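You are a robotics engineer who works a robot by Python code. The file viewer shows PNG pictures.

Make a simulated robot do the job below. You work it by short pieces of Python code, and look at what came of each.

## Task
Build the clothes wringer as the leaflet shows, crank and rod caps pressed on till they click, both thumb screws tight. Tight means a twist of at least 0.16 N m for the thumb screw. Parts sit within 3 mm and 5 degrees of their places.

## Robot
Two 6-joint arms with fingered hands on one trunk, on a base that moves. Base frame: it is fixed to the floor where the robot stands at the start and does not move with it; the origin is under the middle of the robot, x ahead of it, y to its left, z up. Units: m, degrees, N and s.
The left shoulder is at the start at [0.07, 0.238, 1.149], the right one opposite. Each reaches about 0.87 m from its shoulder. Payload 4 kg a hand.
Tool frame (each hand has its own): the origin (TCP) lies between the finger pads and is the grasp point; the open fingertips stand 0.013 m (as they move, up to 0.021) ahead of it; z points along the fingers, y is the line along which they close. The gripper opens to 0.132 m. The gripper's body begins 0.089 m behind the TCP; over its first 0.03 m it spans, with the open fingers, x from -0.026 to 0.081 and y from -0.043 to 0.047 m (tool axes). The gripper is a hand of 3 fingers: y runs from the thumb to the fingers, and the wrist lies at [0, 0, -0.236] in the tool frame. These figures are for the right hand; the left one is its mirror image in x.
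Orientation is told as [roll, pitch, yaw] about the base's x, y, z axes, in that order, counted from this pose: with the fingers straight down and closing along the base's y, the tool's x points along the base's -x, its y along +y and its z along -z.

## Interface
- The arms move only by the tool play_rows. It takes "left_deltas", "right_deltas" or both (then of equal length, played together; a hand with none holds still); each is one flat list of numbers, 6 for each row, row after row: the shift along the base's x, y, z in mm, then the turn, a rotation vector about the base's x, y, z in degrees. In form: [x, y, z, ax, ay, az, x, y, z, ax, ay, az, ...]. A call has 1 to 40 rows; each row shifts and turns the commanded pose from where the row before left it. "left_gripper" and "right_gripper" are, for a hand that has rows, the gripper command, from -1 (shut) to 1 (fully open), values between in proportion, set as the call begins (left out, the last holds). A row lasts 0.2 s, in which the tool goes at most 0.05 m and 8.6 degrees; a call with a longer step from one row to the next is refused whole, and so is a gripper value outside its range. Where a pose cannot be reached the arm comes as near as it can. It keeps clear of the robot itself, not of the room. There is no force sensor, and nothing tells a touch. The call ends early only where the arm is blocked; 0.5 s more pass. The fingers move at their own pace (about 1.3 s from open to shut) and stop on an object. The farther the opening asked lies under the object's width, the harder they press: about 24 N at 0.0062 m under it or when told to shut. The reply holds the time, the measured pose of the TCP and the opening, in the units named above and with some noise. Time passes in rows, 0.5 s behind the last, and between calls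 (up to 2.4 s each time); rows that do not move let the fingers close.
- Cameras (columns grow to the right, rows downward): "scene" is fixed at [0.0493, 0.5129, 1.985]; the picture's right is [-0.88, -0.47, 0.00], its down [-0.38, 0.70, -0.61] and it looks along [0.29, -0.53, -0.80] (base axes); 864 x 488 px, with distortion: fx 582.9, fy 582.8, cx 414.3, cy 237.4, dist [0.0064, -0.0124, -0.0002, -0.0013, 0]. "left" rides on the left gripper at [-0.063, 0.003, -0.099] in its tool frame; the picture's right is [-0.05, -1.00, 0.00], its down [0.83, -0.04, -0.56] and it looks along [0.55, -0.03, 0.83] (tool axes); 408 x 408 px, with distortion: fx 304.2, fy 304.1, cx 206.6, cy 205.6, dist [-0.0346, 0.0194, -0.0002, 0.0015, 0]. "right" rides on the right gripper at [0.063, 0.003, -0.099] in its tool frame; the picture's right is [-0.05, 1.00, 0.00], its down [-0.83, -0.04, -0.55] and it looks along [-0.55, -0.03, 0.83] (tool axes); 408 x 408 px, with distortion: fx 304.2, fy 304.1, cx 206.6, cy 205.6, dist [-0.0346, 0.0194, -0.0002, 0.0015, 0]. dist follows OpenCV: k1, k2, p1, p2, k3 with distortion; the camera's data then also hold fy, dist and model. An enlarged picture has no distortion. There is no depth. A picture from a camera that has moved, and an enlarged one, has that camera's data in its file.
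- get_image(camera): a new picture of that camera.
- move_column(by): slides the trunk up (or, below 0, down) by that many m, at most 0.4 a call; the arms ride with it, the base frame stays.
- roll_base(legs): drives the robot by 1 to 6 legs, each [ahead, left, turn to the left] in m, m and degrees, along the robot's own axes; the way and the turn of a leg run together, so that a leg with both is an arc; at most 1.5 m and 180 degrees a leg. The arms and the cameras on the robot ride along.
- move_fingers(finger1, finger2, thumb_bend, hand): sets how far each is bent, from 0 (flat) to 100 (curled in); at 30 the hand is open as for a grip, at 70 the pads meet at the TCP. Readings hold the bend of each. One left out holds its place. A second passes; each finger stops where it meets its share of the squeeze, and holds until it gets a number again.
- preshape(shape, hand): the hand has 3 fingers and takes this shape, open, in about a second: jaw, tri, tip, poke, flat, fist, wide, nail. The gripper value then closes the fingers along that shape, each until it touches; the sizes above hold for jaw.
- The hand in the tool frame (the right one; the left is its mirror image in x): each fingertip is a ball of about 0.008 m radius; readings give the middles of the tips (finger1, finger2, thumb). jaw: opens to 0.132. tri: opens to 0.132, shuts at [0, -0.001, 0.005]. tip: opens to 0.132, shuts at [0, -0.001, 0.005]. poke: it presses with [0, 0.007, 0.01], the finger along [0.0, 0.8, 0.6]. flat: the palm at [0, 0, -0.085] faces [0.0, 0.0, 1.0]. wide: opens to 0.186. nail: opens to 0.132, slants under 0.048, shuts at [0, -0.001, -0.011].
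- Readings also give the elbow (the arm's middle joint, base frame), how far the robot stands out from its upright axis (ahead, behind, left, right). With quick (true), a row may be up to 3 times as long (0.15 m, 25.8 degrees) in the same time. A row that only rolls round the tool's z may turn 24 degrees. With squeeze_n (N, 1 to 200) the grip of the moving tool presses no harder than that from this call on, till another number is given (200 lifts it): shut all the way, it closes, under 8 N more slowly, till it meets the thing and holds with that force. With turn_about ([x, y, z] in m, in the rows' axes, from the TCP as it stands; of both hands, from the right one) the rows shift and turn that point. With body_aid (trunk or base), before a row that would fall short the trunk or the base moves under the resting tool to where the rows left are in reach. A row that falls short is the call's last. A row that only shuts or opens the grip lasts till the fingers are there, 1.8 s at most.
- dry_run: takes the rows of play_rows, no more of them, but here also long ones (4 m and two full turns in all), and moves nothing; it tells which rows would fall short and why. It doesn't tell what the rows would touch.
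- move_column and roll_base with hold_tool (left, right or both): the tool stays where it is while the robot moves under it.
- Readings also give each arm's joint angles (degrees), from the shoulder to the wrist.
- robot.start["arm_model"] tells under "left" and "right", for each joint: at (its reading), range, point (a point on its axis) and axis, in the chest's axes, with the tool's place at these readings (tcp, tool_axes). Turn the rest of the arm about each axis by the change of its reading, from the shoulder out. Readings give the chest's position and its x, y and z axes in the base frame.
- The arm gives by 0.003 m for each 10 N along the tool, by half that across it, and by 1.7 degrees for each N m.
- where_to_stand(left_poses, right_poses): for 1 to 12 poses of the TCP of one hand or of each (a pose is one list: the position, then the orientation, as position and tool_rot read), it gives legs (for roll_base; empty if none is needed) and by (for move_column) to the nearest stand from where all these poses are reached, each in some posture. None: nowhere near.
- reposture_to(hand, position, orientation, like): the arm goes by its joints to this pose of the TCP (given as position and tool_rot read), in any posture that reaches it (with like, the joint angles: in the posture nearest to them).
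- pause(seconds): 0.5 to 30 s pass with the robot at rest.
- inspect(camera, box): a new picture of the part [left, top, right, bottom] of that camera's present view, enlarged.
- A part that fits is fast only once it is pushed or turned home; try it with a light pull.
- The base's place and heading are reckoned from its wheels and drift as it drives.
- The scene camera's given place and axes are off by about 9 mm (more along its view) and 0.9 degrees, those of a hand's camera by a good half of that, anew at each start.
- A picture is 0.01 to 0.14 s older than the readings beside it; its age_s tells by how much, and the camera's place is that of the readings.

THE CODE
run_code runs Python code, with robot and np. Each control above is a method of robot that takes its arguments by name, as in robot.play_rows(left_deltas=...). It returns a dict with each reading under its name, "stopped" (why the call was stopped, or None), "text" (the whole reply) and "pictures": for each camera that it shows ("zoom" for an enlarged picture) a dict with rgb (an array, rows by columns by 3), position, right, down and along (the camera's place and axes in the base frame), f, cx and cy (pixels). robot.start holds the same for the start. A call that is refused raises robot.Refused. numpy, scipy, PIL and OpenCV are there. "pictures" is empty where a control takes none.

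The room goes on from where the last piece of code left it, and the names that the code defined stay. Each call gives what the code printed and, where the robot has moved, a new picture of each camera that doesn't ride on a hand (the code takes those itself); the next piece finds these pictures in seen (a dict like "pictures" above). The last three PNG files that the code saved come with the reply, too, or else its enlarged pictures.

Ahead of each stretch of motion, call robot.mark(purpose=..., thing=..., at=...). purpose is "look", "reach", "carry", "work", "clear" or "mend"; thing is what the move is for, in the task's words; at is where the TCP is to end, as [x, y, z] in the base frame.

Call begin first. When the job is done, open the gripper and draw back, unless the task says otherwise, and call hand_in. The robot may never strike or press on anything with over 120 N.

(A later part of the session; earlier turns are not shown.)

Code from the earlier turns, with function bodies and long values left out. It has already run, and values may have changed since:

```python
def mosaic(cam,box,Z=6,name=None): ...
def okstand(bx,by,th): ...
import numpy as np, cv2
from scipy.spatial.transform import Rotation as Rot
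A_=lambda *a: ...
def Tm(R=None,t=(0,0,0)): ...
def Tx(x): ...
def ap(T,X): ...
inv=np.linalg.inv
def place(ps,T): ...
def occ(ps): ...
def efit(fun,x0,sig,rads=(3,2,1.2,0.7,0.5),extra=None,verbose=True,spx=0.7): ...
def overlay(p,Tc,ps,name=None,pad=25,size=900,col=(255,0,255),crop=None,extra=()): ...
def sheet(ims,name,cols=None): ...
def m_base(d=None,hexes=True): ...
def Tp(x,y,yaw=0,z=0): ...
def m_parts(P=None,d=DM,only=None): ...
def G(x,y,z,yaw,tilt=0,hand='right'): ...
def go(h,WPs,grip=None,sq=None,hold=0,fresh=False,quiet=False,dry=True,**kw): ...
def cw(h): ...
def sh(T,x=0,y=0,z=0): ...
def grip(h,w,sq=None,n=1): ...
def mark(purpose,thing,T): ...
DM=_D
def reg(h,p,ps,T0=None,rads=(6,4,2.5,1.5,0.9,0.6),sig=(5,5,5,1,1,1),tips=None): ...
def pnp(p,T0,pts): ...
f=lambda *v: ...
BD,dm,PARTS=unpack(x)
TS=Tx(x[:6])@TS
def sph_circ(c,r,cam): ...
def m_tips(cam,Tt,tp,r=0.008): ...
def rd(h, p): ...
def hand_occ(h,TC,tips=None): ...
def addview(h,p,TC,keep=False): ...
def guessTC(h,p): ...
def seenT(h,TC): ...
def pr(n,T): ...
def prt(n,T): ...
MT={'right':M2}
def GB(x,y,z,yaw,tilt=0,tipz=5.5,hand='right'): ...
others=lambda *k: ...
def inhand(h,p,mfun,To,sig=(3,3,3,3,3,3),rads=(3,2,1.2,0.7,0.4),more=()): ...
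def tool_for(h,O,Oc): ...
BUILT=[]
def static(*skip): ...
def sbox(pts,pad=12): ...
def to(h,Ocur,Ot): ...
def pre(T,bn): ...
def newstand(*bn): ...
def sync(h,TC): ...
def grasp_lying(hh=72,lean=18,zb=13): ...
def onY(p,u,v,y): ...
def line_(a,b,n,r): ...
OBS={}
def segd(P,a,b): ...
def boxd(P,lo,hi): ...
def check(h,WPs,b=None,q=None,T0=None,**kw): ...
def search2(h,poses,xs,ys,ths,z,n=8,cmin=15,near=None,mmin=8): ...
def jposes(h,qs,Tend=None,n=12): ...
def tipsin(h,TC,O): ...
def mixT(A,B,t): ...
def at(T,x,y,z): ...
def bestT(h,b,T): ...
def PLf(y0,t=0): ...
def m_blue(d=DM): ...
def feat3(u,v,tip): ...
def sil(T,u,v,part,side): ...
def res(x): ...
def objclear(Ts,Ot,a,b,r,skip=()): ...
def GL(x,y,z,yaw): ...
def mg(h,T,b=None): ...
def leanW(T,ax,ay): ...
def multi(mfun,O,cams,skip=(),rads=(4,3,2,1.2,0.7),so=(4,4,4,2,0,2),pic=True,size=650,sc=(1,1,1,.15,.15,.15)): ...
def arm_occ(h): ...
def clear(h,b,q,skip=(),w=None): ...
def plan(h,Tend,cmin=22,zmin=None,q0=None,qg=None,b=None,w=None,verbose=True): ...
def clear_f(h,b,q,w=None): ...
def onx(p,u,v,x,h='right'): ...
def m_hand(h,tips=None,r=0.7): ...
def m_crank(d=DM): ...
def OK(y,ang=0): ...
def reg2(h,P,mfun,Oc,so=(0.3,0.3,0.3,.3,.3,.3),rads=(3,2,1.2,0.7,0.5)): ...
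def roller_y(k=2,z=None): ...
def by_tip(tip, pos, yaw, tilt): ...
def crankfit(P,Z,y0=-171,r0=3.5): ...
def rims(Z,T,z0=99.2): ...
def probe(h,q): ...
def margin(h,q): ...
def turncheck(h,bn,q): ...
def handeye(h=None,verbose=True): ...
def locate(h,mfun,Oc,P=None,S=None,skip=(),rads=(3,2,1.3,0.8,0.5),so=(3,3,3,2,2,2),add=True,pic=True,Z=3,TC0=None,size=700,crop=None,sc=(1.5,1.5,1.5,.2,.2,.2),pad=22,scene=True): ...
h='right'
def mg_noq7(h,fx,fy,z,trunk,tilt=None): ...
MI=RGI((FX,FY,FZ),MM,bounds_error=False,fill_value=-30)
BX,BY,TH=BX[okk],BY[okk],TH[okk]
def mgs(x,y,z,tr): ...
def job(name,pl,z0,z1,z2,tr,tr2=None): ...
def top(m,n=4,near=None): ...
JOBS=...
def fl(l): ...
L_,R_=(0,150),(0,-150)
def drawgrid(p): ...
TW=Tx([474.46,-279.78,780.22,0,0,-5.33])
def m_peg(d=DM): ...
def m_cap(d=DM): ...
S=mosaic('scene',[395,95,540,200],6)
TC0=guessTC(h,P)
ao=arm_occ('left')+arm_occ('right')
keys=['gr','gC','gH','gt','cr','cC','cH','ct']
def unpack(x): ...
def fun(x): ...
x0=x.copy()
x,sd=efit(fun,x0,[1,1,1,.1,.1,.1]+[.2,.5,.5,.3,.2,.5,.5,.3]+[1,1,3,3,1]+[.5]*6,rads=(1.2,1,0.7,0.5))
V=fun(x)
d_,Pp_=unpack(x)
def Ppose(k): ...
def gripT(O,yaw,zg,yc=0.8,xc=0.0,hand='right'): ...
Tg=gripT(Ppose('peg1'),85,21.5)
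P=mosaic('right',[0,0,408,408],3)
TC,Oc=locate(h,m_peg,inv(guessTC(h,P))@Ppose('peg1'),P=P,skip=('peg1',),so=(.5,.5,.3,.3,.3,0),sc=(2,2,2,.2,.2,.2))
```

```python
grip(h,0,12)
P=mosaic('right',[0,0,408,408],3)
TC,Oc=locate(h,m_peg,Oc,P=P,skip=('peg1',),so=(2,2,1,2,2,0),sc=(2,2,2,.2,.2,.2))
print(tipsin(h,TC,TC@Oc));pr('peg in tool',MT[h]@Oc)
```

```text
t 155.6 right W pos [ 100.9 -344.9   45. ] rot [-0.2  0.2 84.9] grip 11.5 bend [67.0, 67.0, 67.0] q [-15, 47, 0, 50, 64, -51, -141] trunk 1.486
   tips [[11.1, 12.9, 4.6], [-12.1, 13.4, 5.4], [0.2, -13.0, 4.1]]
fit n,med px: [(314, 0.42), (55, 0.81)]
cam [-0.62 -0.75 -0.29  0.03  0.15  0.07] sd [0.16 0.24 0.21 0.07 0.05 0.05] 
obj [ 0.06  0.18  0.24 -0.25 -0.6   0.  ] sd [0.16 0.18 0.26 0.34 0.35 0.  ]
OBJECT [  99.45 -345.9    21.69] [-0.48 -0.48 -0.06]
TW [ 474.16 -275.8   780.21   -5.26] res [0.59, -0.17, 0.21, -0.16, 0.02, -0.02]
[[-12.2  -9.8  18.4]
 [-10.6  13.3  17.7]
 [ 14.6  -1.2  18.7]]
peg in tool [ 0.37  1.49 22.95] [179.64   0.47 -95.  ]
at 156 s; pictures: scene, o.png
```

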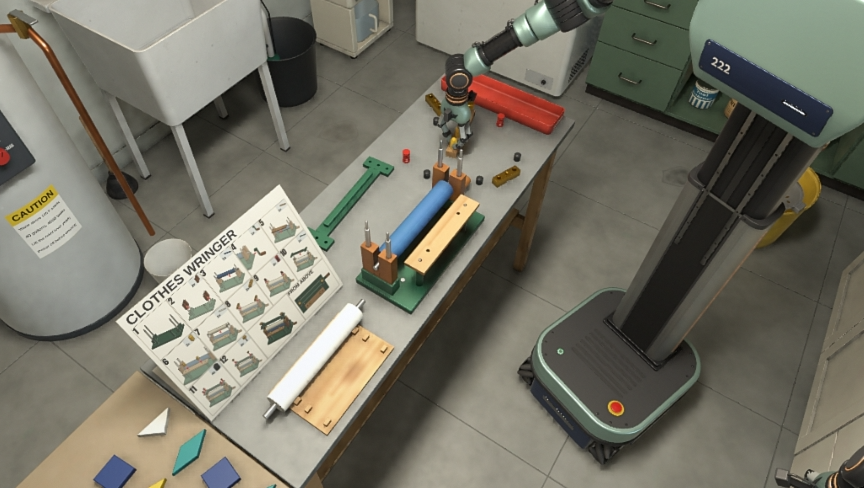

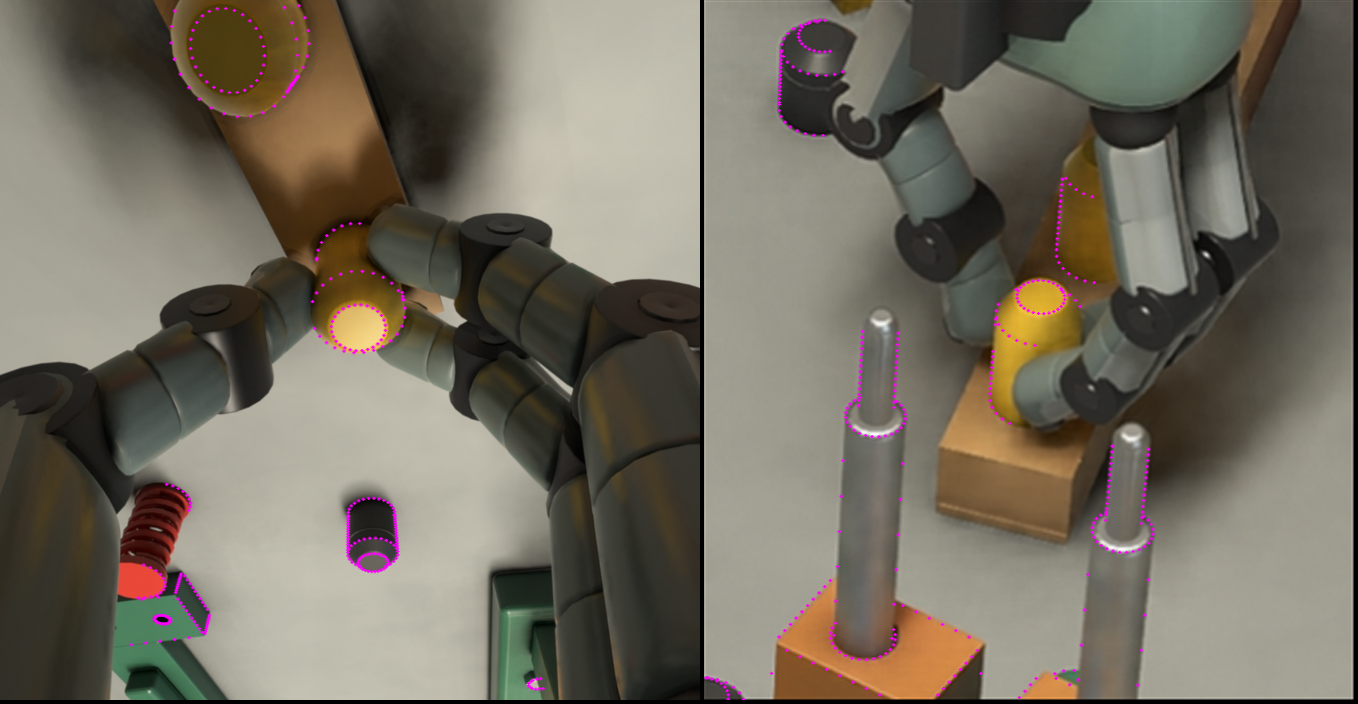

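```python
del PARTS['peg1']
def upright(h,Oc,x,y,z,yaw):
    """tool pose (hand yaw as given) that sets the held round thing upright at x,y,z"""
    Ot=MT[h]@Oc;T=G(0,0,0,yaw,hand=h);a=(T@Ot)[:3,2];v=np.cross(a,[0,0,1]);R=Rot.from_rotvec(v/max(np.linalg.norm(v),1e-9)*np.arcsin(np.linalg.norm(v))).as_matrix()@T[:3,:3]
    return Tm(R,A_(x,y,z)/1e3-R@Ot[:3,3])
sync(h,TC);T0=cw(h)
Th=upright(h,Oc,-78.8,-67.3,134,100)
W=[sh(T0,z=45),G(10,-315,135,92),G(-112,-215,170,100),G(-112,-125,174,100),sh(Th,z=10),Th]
check(h,W)
mark('carry','yellow peg',sh(Th,z=-16))
go(h,[sh(T0,z=14)],v=7)
go(h,W,v=36)
P=mosaic('right',[0,0,408,408],3)
TC,Oc=locate(h,m_peg,Oc,P=P,so=(1,1,1,1.5,1.5,0),sc=(2,2,2,.25,.25,.25),pad=30);pr('peg in tool',MT[h]@Oc)
```

```text
rows 14 min margin 19 at row 4 [-47, 69, 0, 97, 62, -46, -103] max step 13 end q [1, 24, 0, 90, 25, -91, -119] clearance ((10, 'cam', 'rods'), 13)
t 156.7 right W pos [ 100.9 -346.5   58. ] rot [-0.2  0.2 84.9] grip 11.5 bend [67.0, 67.0, 67.0] q [-19, 50, 0, 55, 66, -52, -138] trunk 1.486
   meas-cmd [-0.03 -0.89 -0.65 -0.1  -0.17 -0.07]
t 160.0 right W pos [-78.1 -66.3 158.9] rot [  0.3  -0.5 100. ] grip 11.4 bend [67.0, 67.0, 67.0] q [0, 24, 0, 91, 25, -91, -119] trunk 1.486
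   meas-cmd [-0.93  0.43  1.95  0.21 -0.16 -0.04]
fit n,med px: [(268, 0.7), (65, 0.63)]
cam [ 0.23  0.1  -0.09  0.03  0.2  -0.01] sd [0.26 0.33 0.23 0.08 0.08 0.06] 
obj [ 0.35  0.02 -0.34  0.14 -0.65  0.  ] sd [0.16 0.18 0.23 0.33 0.33 0.  ]
OBJECT [-80.28 -66.83 135.14] [ 0.34 -0.72 15.16]
TW [ 474.55 -275.76  780.2    -5.31] res [-0.08, 0.28, -0.09, -0.16, 0.02, -0.08]
peg in tool [ 0.31  1.14 23.3 ] [179.77   1.11 -95.  ]
at 160 s; pictures: scene, o.png
```

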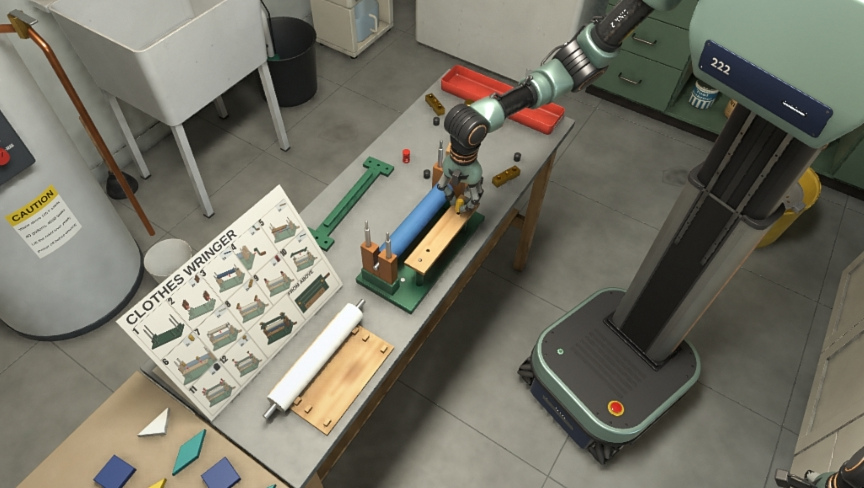

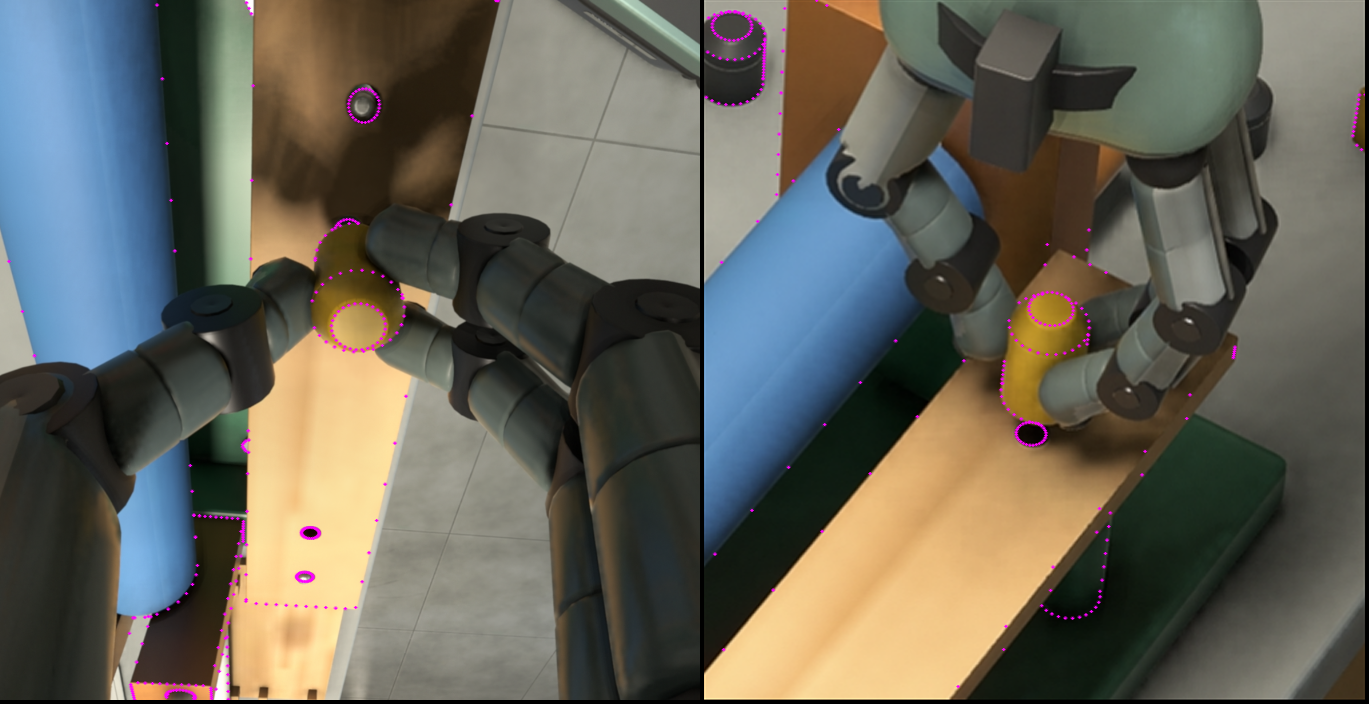

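```python
def nudge(h,O,x,y,z,pin=0):
    """tool command that brings the held round thing (pose O) upright to x,y,z"""
    a=O[:3,2];v=np.cross(a,[0,0,1]);R=Rot.from_rotvec(v).as_matrix()@O[:3,:3]
    return to(h,O,Tm(R,A_(x,y,z)/1e3))
O=TC@Oc;O_=O.copy()
T=to(h,O,Tm(Rot.from_rotvec(np.cross(O[:3,2],[0,0,1])*0.5).as_matrix()@O[:3,:3],A_(-78.8,-67.3,128.5)/1e3))
go(h,[T],v=5)
P=mosaic('right',[0,0,408,408],3)
TC,Oc=locate(h,m_peg,Oc,P=P,so=(.3,.3,.3,.5,.5,0),sc=(2,2,2,.25,.25,.25),pad=30)
```

```text
t 161.0 right W pos [-77.7 -66.2 150. ] rot [  0.8  -0.2 100. ] grip 11.4 bend [67.0, 67.0, 67.0] q [1, 24, 0, 89, 25, -90, -120] trunk 1.486
   meas-cmd [-1.75  1.08 -0.3   0.08 -0.03 -0.04]
fit n,med px: [(220, 0.6), (65, 0.97)]
cam [-0.68  0.4  -0.6   0.   -0.01  0.03] sd [0.27 0.4  0.25 0.11 0.08 0.07] 
obj [ 0.04 -0.   -0.06 -0.09 -0.09  0.  ] sd [0.12 0.14 0.2  0.26 0.26 0.  ]
OBJECT [-78.61 -66.83 127.38] [-0.04 -0.51 14.99]
TW [ 474.32 -275.77  780.2    -5.28] res [0.06, -0.48, -0.68, -0.01, 0.0, 0.01]
at 161 s; pictures: scene, o.png
```

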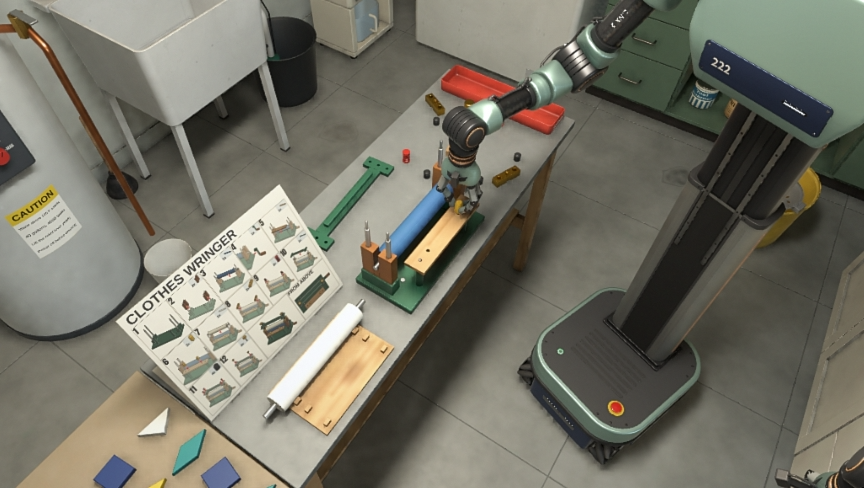

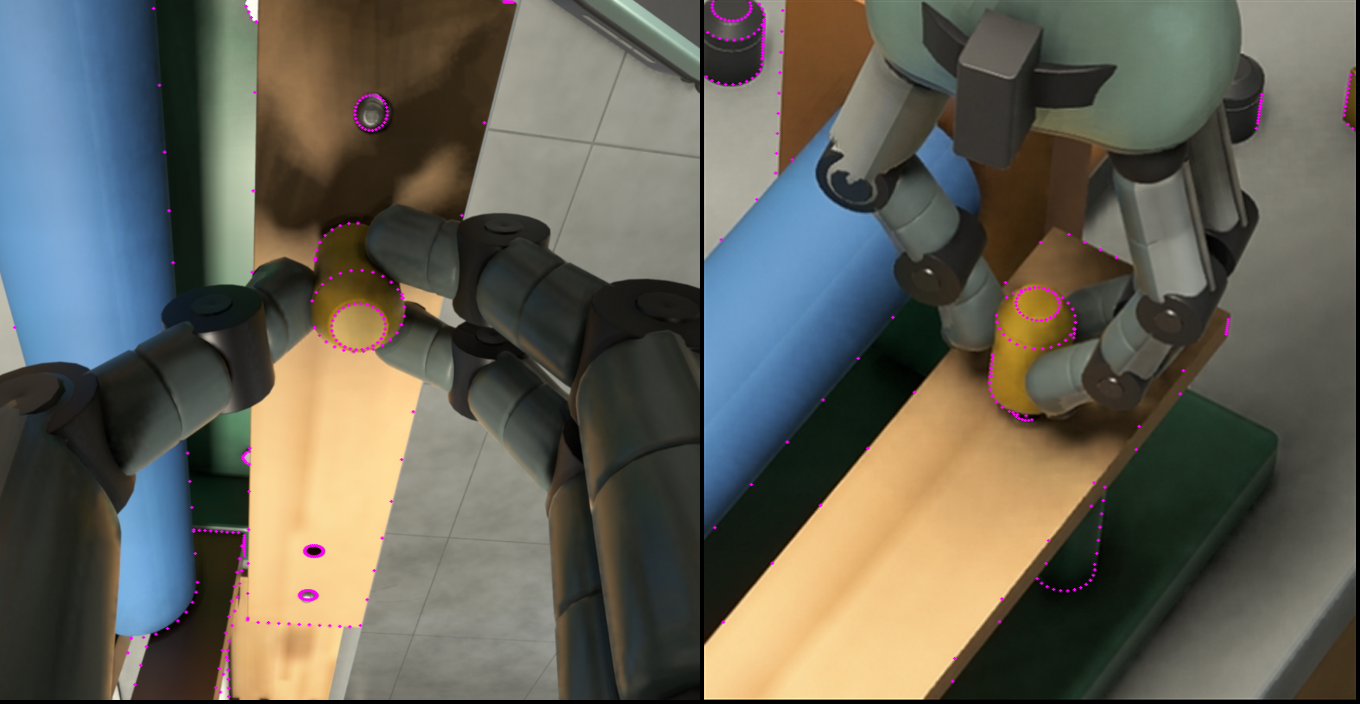

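```python
T=sh(cw(h),x=-0.2,y=-0.5,z=-12)
mark('work','yellow peg',T)
go(h,[T],v=3.5)
P=mosaic('right',[0,0,408,408],3)
TC,Oc=locate(h,m_peg,Oc,P=P,so=(1,1,2,1.5,1.5,0),sc=(2,2,2,.25,.25,.25),pad=30);pr('peg in tool',MT[h]@Oc)
```

```text
t 162.3 right W pos [-77.7 -68.  140.9] rot [  0.7  -0.2 100. ] grip 11.4 bend [67.0, 67.0, 67.0] q [1, 23, 0, 88, 24, -88, -120] trunk 1.487
   meas-cmd [-1.78 -0.25  2.6   0.1  -0.13 -0.04]
fit n,med px: [(221, 0.59), (64, 0.61)]
cam [-0.65  1.08 -0.02  0.03  0.05  0.03] sd [0.25 0.4  0.22 0.11 0.08 0.07] 
obj [-0.04 -0.27  0.83  0.11  0.23  0.  ] sd [0.15 0.17 0.22 0.36 0.33 0.  ]
OBJECT [-78.94 -67.62 118.18] [ 0.1  -0.26 15.04]
TW [ 474.21 -275.91  780.2    -5.27] res [-0.65, -0.43, -0.56, -0.06, 0.03, -0.01]
peg in tool [ 0.58  1.08 22.47] [179.79   0.97 -95.01]
at 162 s; pictures: scene, o.png
```

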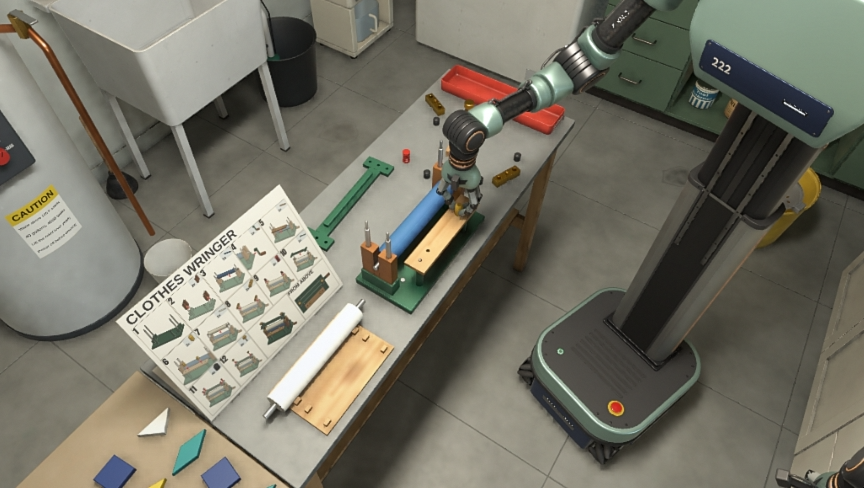

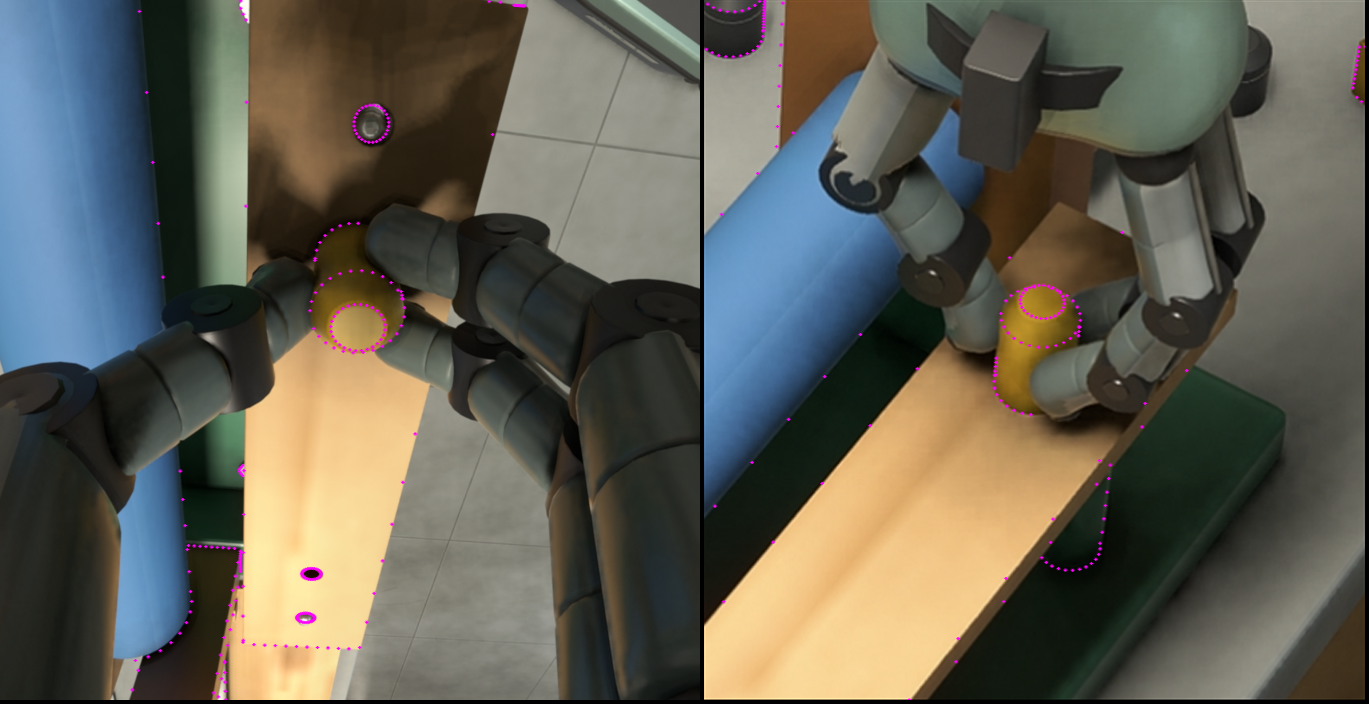

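```python
O=TC@Oc;BUILT.append((m_peg,Tp(O[0,3]*1e3,O[1,3]*1e3,0,118)))
T0=cw(h);Tg=gripT(Ppose('peg2'),80,21.5)
W=[sh(T0,z=36),G(-112,-125,180,100),G(-112,-215,170,100),G(10,-325,130,90),sh(Tg,z=55),sh(Tg,z=32)]
check(h,W)
mark('clear','yellow peg',W[0])
go(h,[sh(T0,z=2.5)],grip=42,hold=1,quiet=True)
OBS['pegs']=np.array([[-78.9,-67.5,z,10] for z in (125,133,141)],float)
mark('reach','yellow peg',Tg)
go(h,W,v=38,blend=0.02)
P=mosaic('right',[0,0,408,408],3)
TC,Oc=locate(h,m_peg,inv(guessTC(h,P))@Ppose('peg2'),P=P,skip=('peg2',),so=(1.5,1.5,.5,.3,.3,0),sc=(2,2,2,.2,.2,.2))
```

```text
rows 14 min margin 17 at row 9 [-49, 68, 0, 91, 67, -42, -107] max step 12 end q [-27, 54, 0, 54, 77, -48, -139] clearance ((11, 'cam', 'rods'), 0)
t 166.8 right W pos [ 112.6 -395.9   75.3] rot [ 0.   0.  80.4] grip 41.2 bend [57.0, 57.0, 57.0] q [-27, 55, 0, 55, 78, -48, -139] trunk 1.485
   meas-cmd [-0.2   0.36  0.    0.    0.    0.37]
fit n,med px: [(488, 0.39), (75, 0.63)]
cam [-0.59 -0.6   0.51 -0.08  0.23  0.17] sd [0.15 0.2  0.17 0.04 0.04 0.04] 
obj [ 0.27  0.    0.51 -0.1  -0.12  0.  ] sd [0.08 0.13 0.23 0.22 0.19 0.  ]
OBJECT [ 112.16 -396.1    21.62] [ 0.04  0.14 -0.01]
TW [ 474.19 -275.89  780.2    -5.27] res [0.05, -0.09, 0.65, -0.27, -0.09, 0.01]
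at 167 s; pictures: scene, o.png
```

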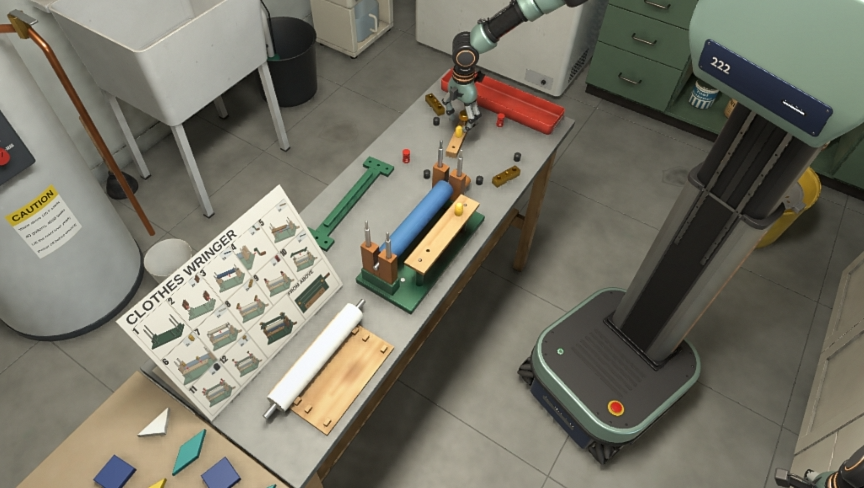

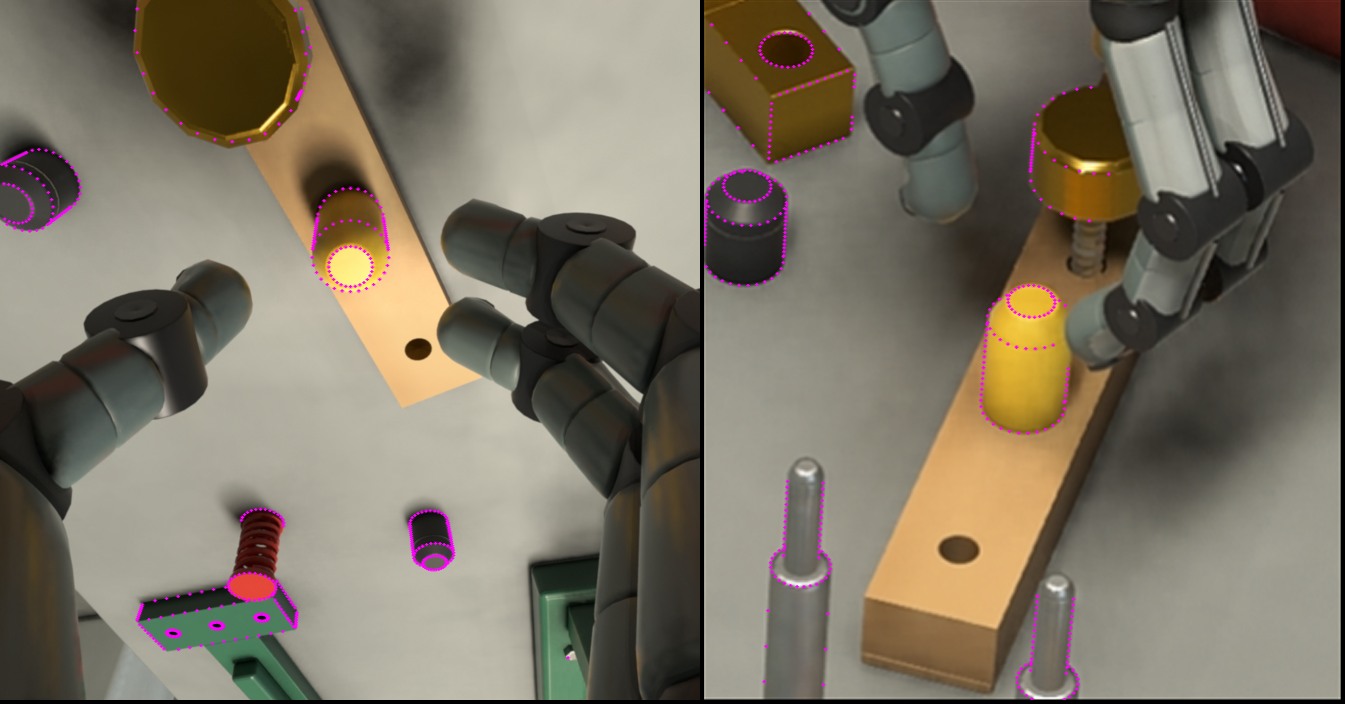

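```python
O=TC@Oc;sync(h,TC);Tg=gripT(O,80,22.5,yc=1.2)
go(h,[Tg],v=16)
P=mosaic('right',[0,0,408,408],3)
TC,Oc=locate(h,m_peg,inv(guessTC(h,P))@O,P=P,skip=('peg2',),so=(.7,.7,.3,.3,.3,0),sc=(2,2,2,.2,.2,.2),pic=False)
pt=(MT[h]@Oc)[:3,3]*1e3;print('peg in tool',np.round(pt,1))
if abs(pt[0])<1.8 and abs(pt[1]-1.2)<2:
    grip(h,0,12)
    P=mosaic('right',[0,0,408,408],3)
    TC,Oc=locate(h,m_peg,Oc,P=P,skip=('peg2',),so=(2,2,1,2,2,0),sc=(2,2,2,.2,.2,.2));pr('peg in tool',MT[h]@Oc)
```

```text
t 167.8 right W pos [ 114.3 -394.8   45.4] rot [-0.6  0.  79.8] grip 41.2 bend [57.0, 57.0, 57.0] q [-18, 49, 0, 44, 73, -48, -145] trunk 1.485
   meas-cmd [ 0.99  1.53  1.28 -0.11 -0.59 -0.23]
fit n,med px: [(446, 0.42), (73, 0.74)]
cam [ 0.09 -1.65 -0.03 -0.17  0.23  0.17] sd [0.12 0.13 0.16 0.04 0.04 0.04] 
obj [ 0.71  0.43  0.19 -0.13 -0.11  0.  ] sd [0.07 0.12 0.18 0.21 0.18 0.  ]
OBJECT [ 111.99 -396.52   21.06] [ 0.13  0.28 -0.02]
TW [ 474.26 -275.81  780.21   -5.25] res [0.91, 0.51, 0.72, -0.27, -0.18, 0.0]
peg in tool [ 0.6  1.5 23. ]
t 169.6 right W pos [ 114.3 -395.4   45.5] rot [-0.7  0.1 79.8] grip 13.3 bend [67.0, 67.0, 66.0] q [-18, 49, 0, 44, 73, -48, -145] trunk 1.485
   tips [[11.9, 12.6, 5.0], [-12.4, 13.6, 5.1], [0.0, -13.8, 2.9]]
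fit n,med px: [(420, 0.51), (55, 0.92)]
cam [-0.19 -1.27  0.34 -0.21  0.2   0.11] sd [0.11 0.13 0.16 0.04 0.04 0.04] 
obj [ 0.27 -0.07  0.64 -0.92 -1.54  0.  ] sd [0.18 0.19 0.29 0.33 0.37 0.  ]
OBJECT [ 112.83 -396.71   21.74] [-0.85 -1.39  0.02]
TW [ 474.3  -275.76  780.22   -5.25] res [0.41, 0.21, 0.77, -0.21, -0.21, -0.02]
peg in tool [ 0.62  1.18 22.37] [ 179.07    0.93 -100.21]
at 170 s; pictures: scene, n.png, o.png
```

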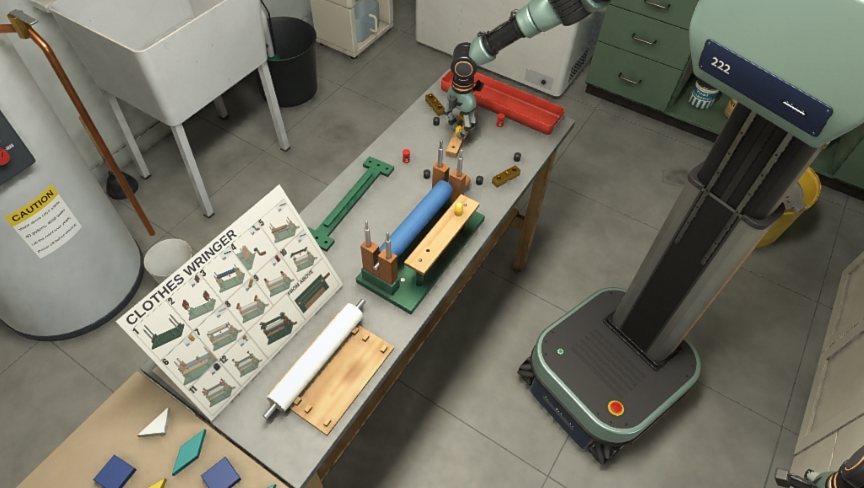

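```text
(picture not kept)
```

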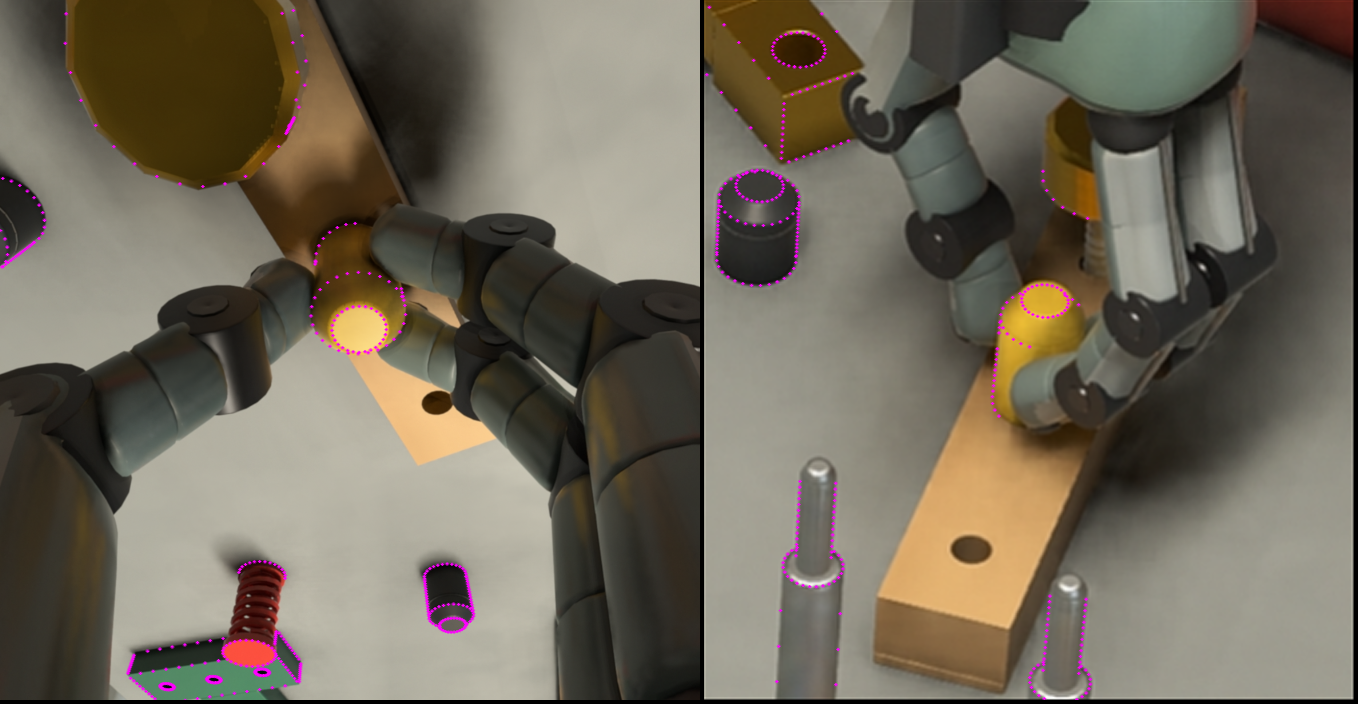

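```python
del PARTS['peg2']
sync(h,TC);T0=cw(h)
Th=upright(h,Oc,-78.9,67.7,131,100)
W=[sh(T0,z=50),G(10,-322,135,90),G(-112,-215,172,100),G(-115,-110,186,100),G(-100,-10,184,100),sh(Th,z=14),Th]
check(h,W)
mark('carry','yellow peg',sh(Th,z=-13))
go(h,[sh(T0,z=14)],v=7,quiet=True)
go(h,W,v=38,blend=0.022)
P=mosaic('right',[0,0,408,408],3)
TC,Oc=locate(h,m_peg,Oc,P=P,so=(1,1,1,1.5,1.5,0),sc=(2,2,2,.25,.25,.25),pad=30);pr('peg in tool',MT[h]@Oc)
```

```text
rows 18 min margin 16 at row 4 [-50, 71, 0, 93, 67, -41, -104] max step 14 end q [26, 11, 0, 60, 12, -87, -125] clearance ((21, 'fingers', 'board'), 17)
t 175.0 right W pos [-77.8  69.8 152.3] rot [ 1.1 -0.4 99.8] grip 13.1 bend [67.0, 67.0, 66.0] q [26, 12, 0, 60, 12, -87, -125] trunk 1.486
   meas-cmd [-0.43  1.54 -1.07 -0.35 -0.04 -0.15]
fit n,med px: [(153, 0.55), (65, 1.19)]
cam [ 0.33  1.17  1.01  0.14 -0.01 -0.1 ] sd [0.22 0.31 0.33 0.1  0.07 0.08] 
obj [ 0.08 -0.4   0.57 -0.02 -0.88  0.  ] sd [0.17 0.22 0.32 0.34 0.34 0.  ]
OBJECT [-79.62  69.41 131.36] [-0.51 -0.8  20.24]
TW [ 474.42 -275.87  780.22   -5.25] res [-1.19, 0.17, 0.3, 0.06, 0.14, -0.07]
peg in tool [ 0.99  0.99 21.8 ] [ 179.04    1.82 -100.23]
at 175 s; pictures: scene, o.png
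```

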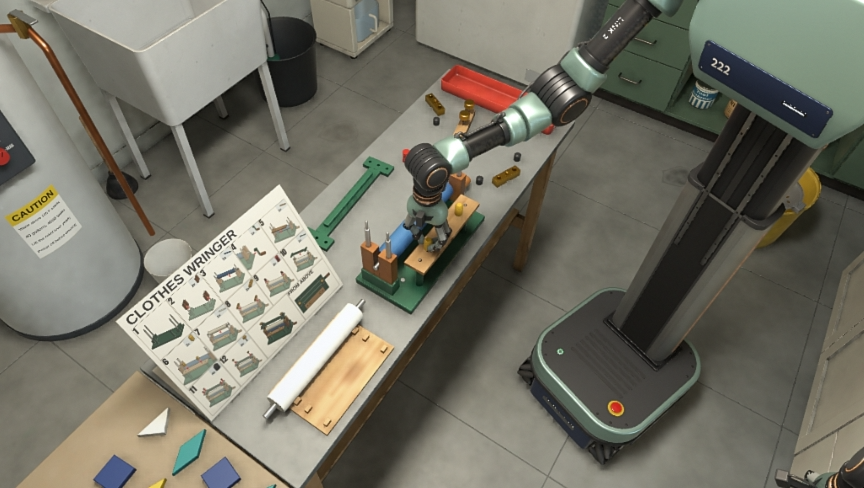

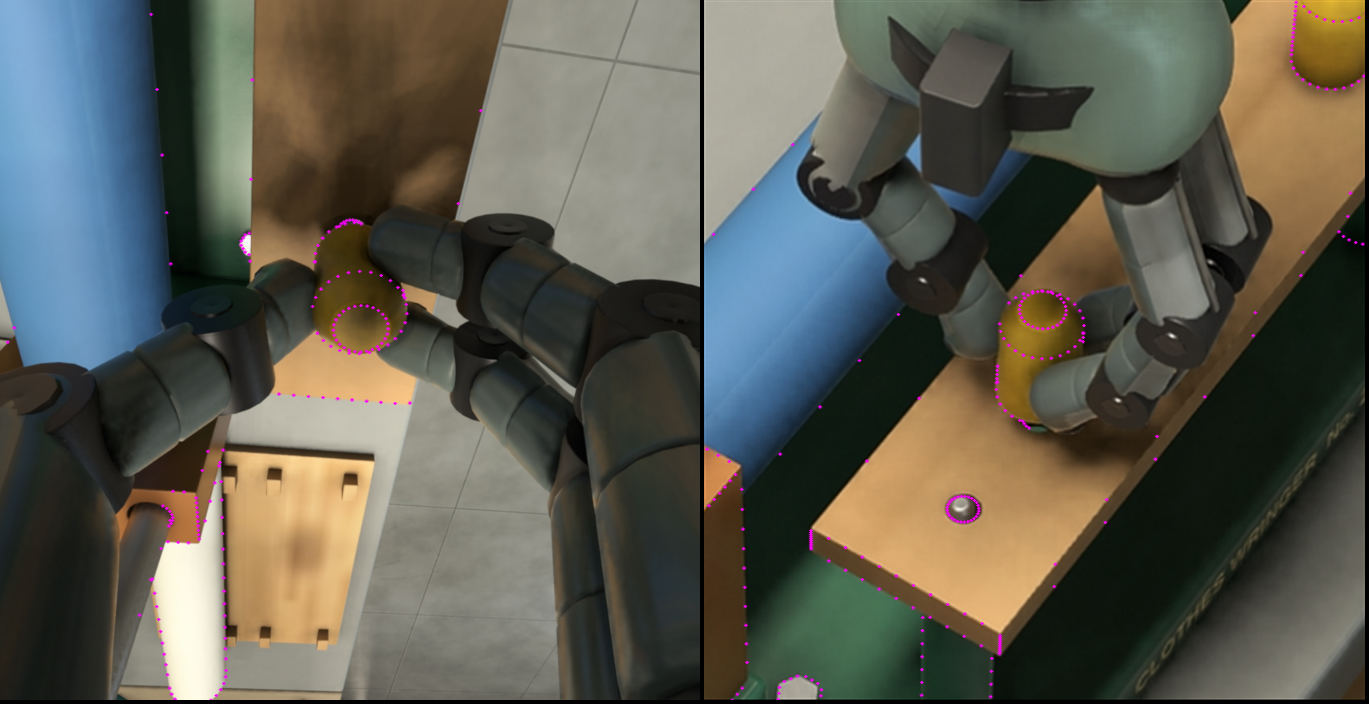

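```python
def nudge(h,O,x,y,z,k=0.5): return to(h,O,Tm(Rot.from_rotvec(np.cross(O[:3,2],[0,0,1])*k).as_matrix()@O[:3,:3],A_(x,y,z)/1e3))
go(h,[nudge(h,TC@Oc,-78.9,67.6,127.5)],v=4)
P=mosaic('right',[0,0,408,408],3)
TC,Oc=locate(h,m_peg,Oc,P=P,so=(.3,.3,.3,.5,.5,0),sc=(2,2,2,.25,.25,.25),pad=30)
```

```text
t 176.0 right W pos [-78.6  67.9 151.8] rot [  1.2  -0.9 100.1] grip 13.1 bend [67.0, 67.0, 66.0] q [26, 12, 0, 60, 12, -87, -125] trunk 1.486
   meas-cmd [-1.94  1.32  2.31  0.03 -0.32  0.05]
fit n,med px: [(163, 0.7), (64, 1.26)]
cam [ 0.02  0.03  0.54  0.03 -0.05 -0.01] sd [0.24 0.3  0.27 0.09 0.08 0.09] 
obj [ 0.07  0.01 -0.04  0.18  0.15  0.  ] sd [0.13 0.15 0.21 0.27 0.27 0.  ]
OBJECT [-78.9   66.4  128.77] [ 0.23 -0.69 20.21]
TW [ 474.41 -275.9   780.22   -5.25] res [-0.23, -0.07, 0.44, 0.05, 0.04, 0.02]
at 176 s; pictures: scene, o.png
```

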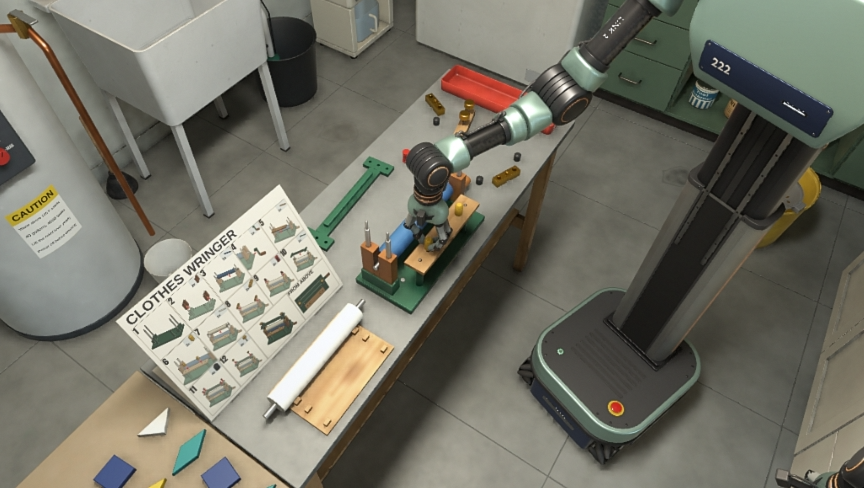

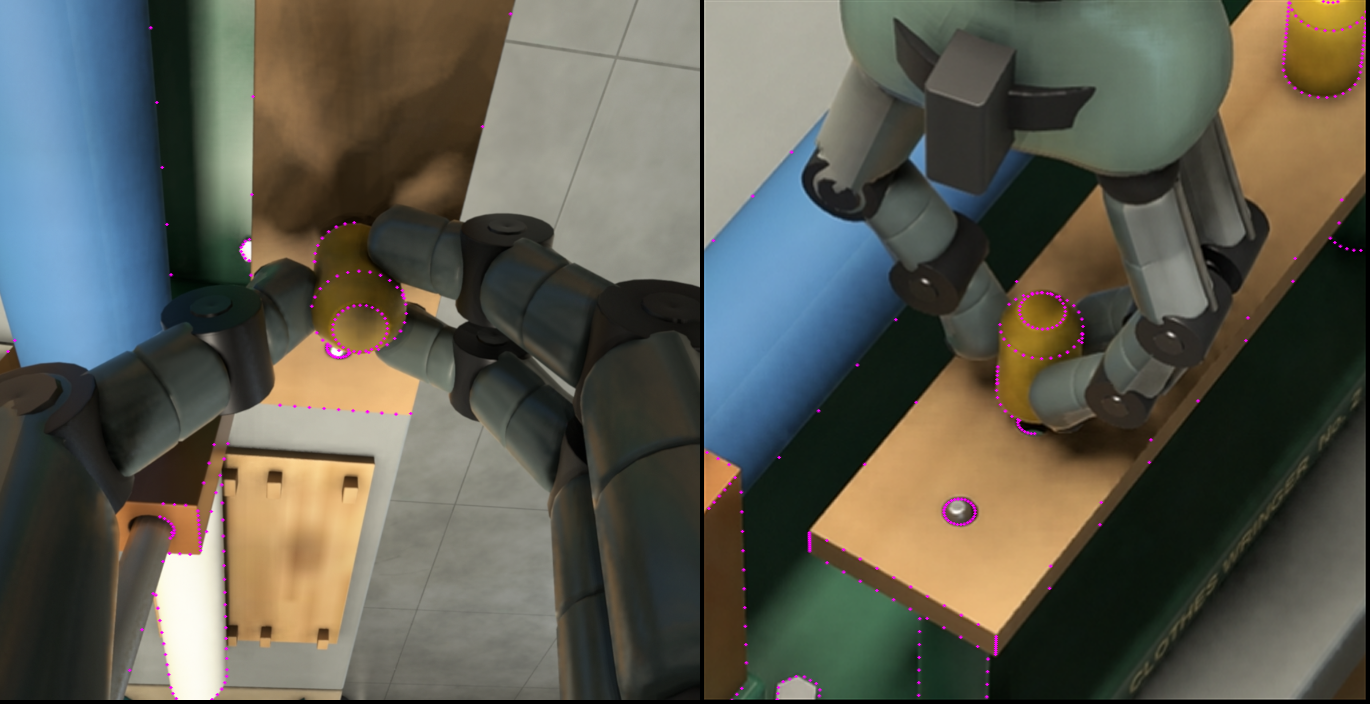

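```python
T1=sh(cw(h),y=0.9,z=-2);T=sh(cw(h),y=0.9,z=-13)
mark('work','yellow peg',T)
go(h,[T1,T],v=3.5,blend=0.001)
P=mosaic('right',[0,0,408,408],3)
TC,Oc=locate(h,m_peg,Oc,P=P,so=(1,1,2,1.5,1.5,0),sc=(2,2,2,.25,.25,.25),pad=30);pr('peg in tool',MT[h]@Oc)
```

```text
t 177.3 right W pos [-77.8  69.  139.2] rot [  1.2  -0.9 100. ] grip 13.2 bend [67.0, 67.0, 66.0] q [26, 12, 0, 57, 12, -84, -126] trunk 1.486
   meas-cmd [-1.24  1.49  2.71  0.03 -0.32  0.05]
fit n,med px: [(169, 0.54), (67, 0.87)]
cam [-0.38  0.5   0.98  0.04 -0.16 -0.03] sd [0.19 0.35 0.26 0.12 0.07 0.07] 
obj [-0.21 -0.48  1.7   0.09  0.58  0.  ] sd [0.16 0.18 0.28 0.32 0.35 0.  ]
OBJECT [-78.75  67.89 118.8 ] [ 0.3  -0.2  20.21]
TW [ 474.33 -275.98  780.23   -5.24] res [-0.77, -0.6, 0.55, 0.14, 0.05, 0.05]
peg in tool [ 1.48  1.06 20.16] [ 179.31    1.1  -100.23]
at 177 s; pictures: scene, o.png
```

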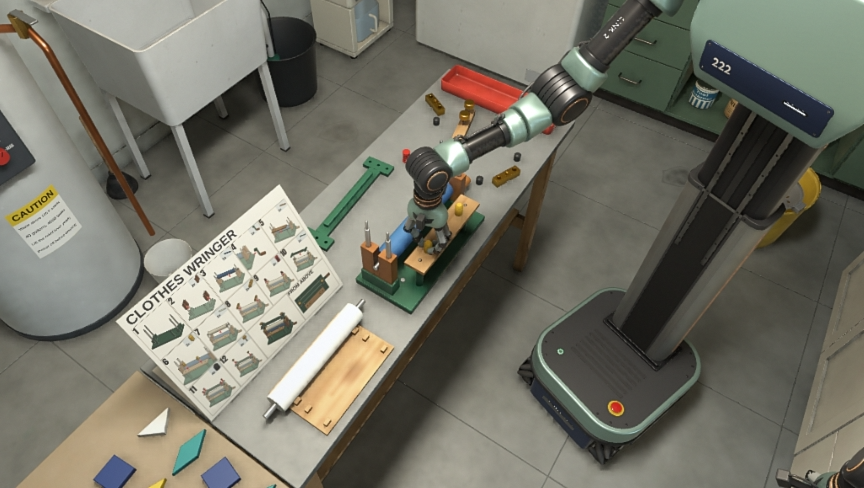

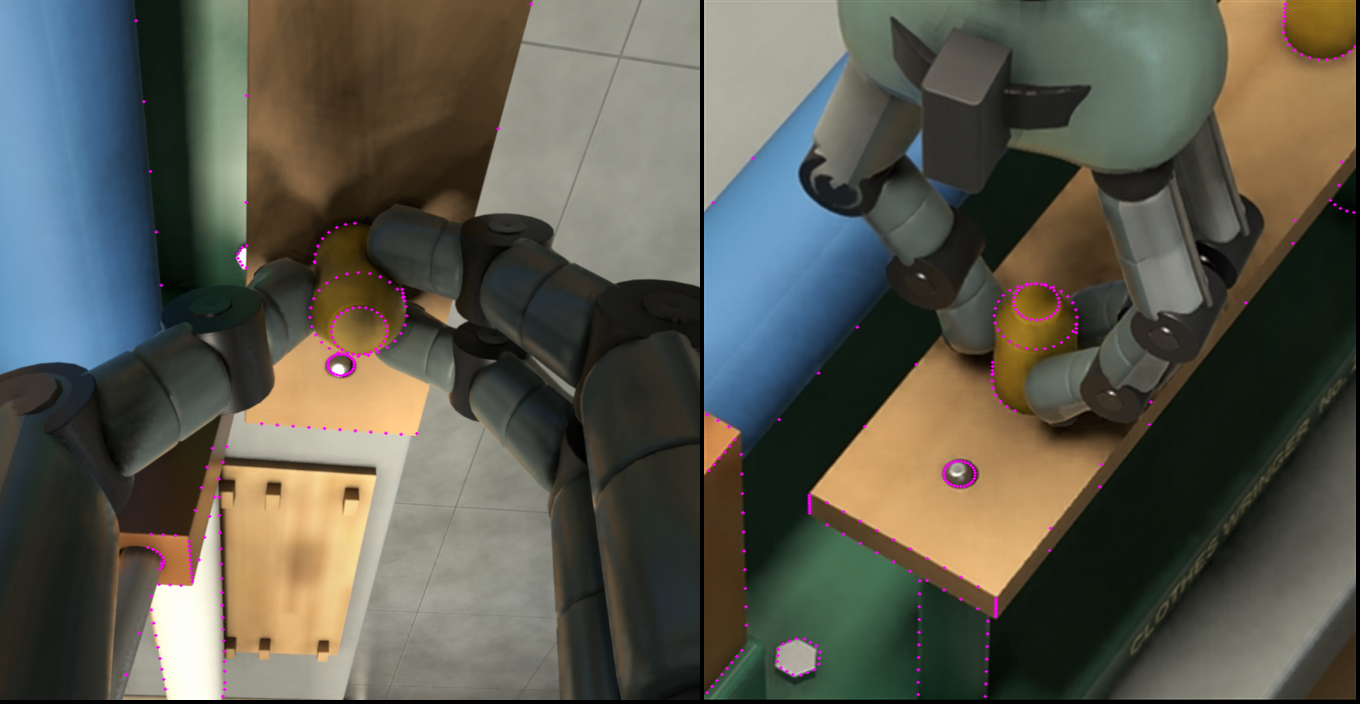

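```python
O=TC@Oc;BUILT.append((m_peg,Tp(-78.8,67.7,0,118.2)))
BXr,BYr,THr=BX,BY,TH
BX,BY,TH=[a.ravel() for a in np.meshgrid(np.arange(-0.25,0.141,0.02),np.arange(-0.6,0.3,0.02),np.arange(-60,31,4.),indexing='ij')]
okk=np.array([okstand(*a) for a in zip(BX,BY,TH)]);BX,BY,TH=BX[okk],BY[okk],TH[okk]
def mgsL(x,y,z,tr):
    p=ap(TW,A_(x,y,0)/1e3);c,s=np.cos(np.radians(TH)),np.sin(np.radians(TH));dx,dy=p[0]-BX,p[1]-BY
    return MI(np.c_[c*dx+s*dy,s*dx-c*dy,np.full(len(BX),z+(1.468-tr)*1e3)])
m=np.min([mgsL(*p,1.486) for p in [(0,386,36),(0,386,150),(0,340,275),(0,200,280),(0,100,280),(0,0,280),(0,0,152)]],0)
print(fl(top(m,6)));print(fl(top(m,6,near=(-0.1,-0.3,0))))
BX,BY,TH=BXr,BYr,THr
tr=1.486
J={(k,e):job(k,pl,*JOBS[k],tr) for k in JOBS if 'peg' not in k for e,pl in (('L',L_),('R',R_))}
J['top','C']=job('top',(0,0),20,265,225,tr)
for ks in ([('pb1','L')],[('pb2','R'),('spr2','R')],[('spr1','L'),('top','C'),('cap1','L'),('cap3','L')],[('cap2','R'),('cap4','R'),('scr2','R')],[('scr1','L')],[('cap2','R'),('cap4','R'),('scr1','R')],[('pb2','L')],[('pb2','R')]):
    m=np.min([J[k] for k in ks],0);i=np.argmax(m);print(ks,fl(top(m,3)),[round(J[k][i]) for k in ks])
```

```text
[(8.0, -0.15, -0.02, -48.0), (7.0, -0.15, -0.04, -48.0), (7.0, -0.17, -0.06, -48.0), (7.0, -0.15, -0.06, -44.0), (7.0, -0.15, -0.08, -40.0), (7.0, -0.15, -0.08, -44.0)]
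[(6.0, -0.15, -0.12, -40.0), (5.0, -0.13, -0.12, -32.0), (7.0, -0.15, -0.08, -40.0), (7.0, -0.15, -0.08, -44.0), (4.0, -0.13, -0.16, -36.0), (3.0, -0.11, -0.16, -28.0)]
[('pb1', 'L')] [(10.0, 0.03, -0.6, 65.0), (7.0, 0.03, -0.58, 65.0), (7.0, 0.05, -0.56, 60.0)] [10]
[('pb2', 'R'), ('spr2', 'R')] [(20.0, -0.19, -0.8, 75.0), (18.0, -0.17, -0.82, 75.0), (18.0, -0.17, -0.8, 75.0)] [20, 21]
[('spr1', 'L'), ('top', 'C'), ('cap1', 'L'), ('cap3', 'L')] [(-3.0, 0.09, -0.5, 60.0), (-4.0, 0.07, -0.44, 55.0), (-5.0, 0.09, -0.52, 60.0)] [-2, -2, -3, -3]
[('cap2', 'R'), ('cap4', 'R'), ('scr2', 'R')] [(15.0, -0.13, -0.88, 80.0), (14.0, -0.07, -0.94, 85.0), (14.0, -0.09, -0.94, 85.0)] [15, 19, 15]
[('scr1', 'L')] [(10.0, -0.11, -0.48, 55.0), (10.0, -0.09, -0.54, 60.0), (10.0, -0.11, -0.5, 55.0)] [10]
[('cap2', 'R'), ('cap4', 'R'), ('scr1', 'R')] [(16.0, -0.05, -0.98, 90.0), (16.0, -0.07, -0.96, 90.0), (15.0, -0.13, -0.88, 85.0)] [18, 18, 16]
[('pb2', 'L')] [(17.0, -0.21, -0.3, 50.0), (17.0, -0.19, -0.34, 50.0), (17.0, -0.21, -0.28, 45.0)] [17]
[('pb2', 'R')] [(23.0, -0.13, -0.82, 85.0), (23.0, -0.13, -0.9, 90.0), (23.0, -0.15, -0.82, 85.0)] [25]
at 177 s; pictures: none, as the robot has not moved
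```

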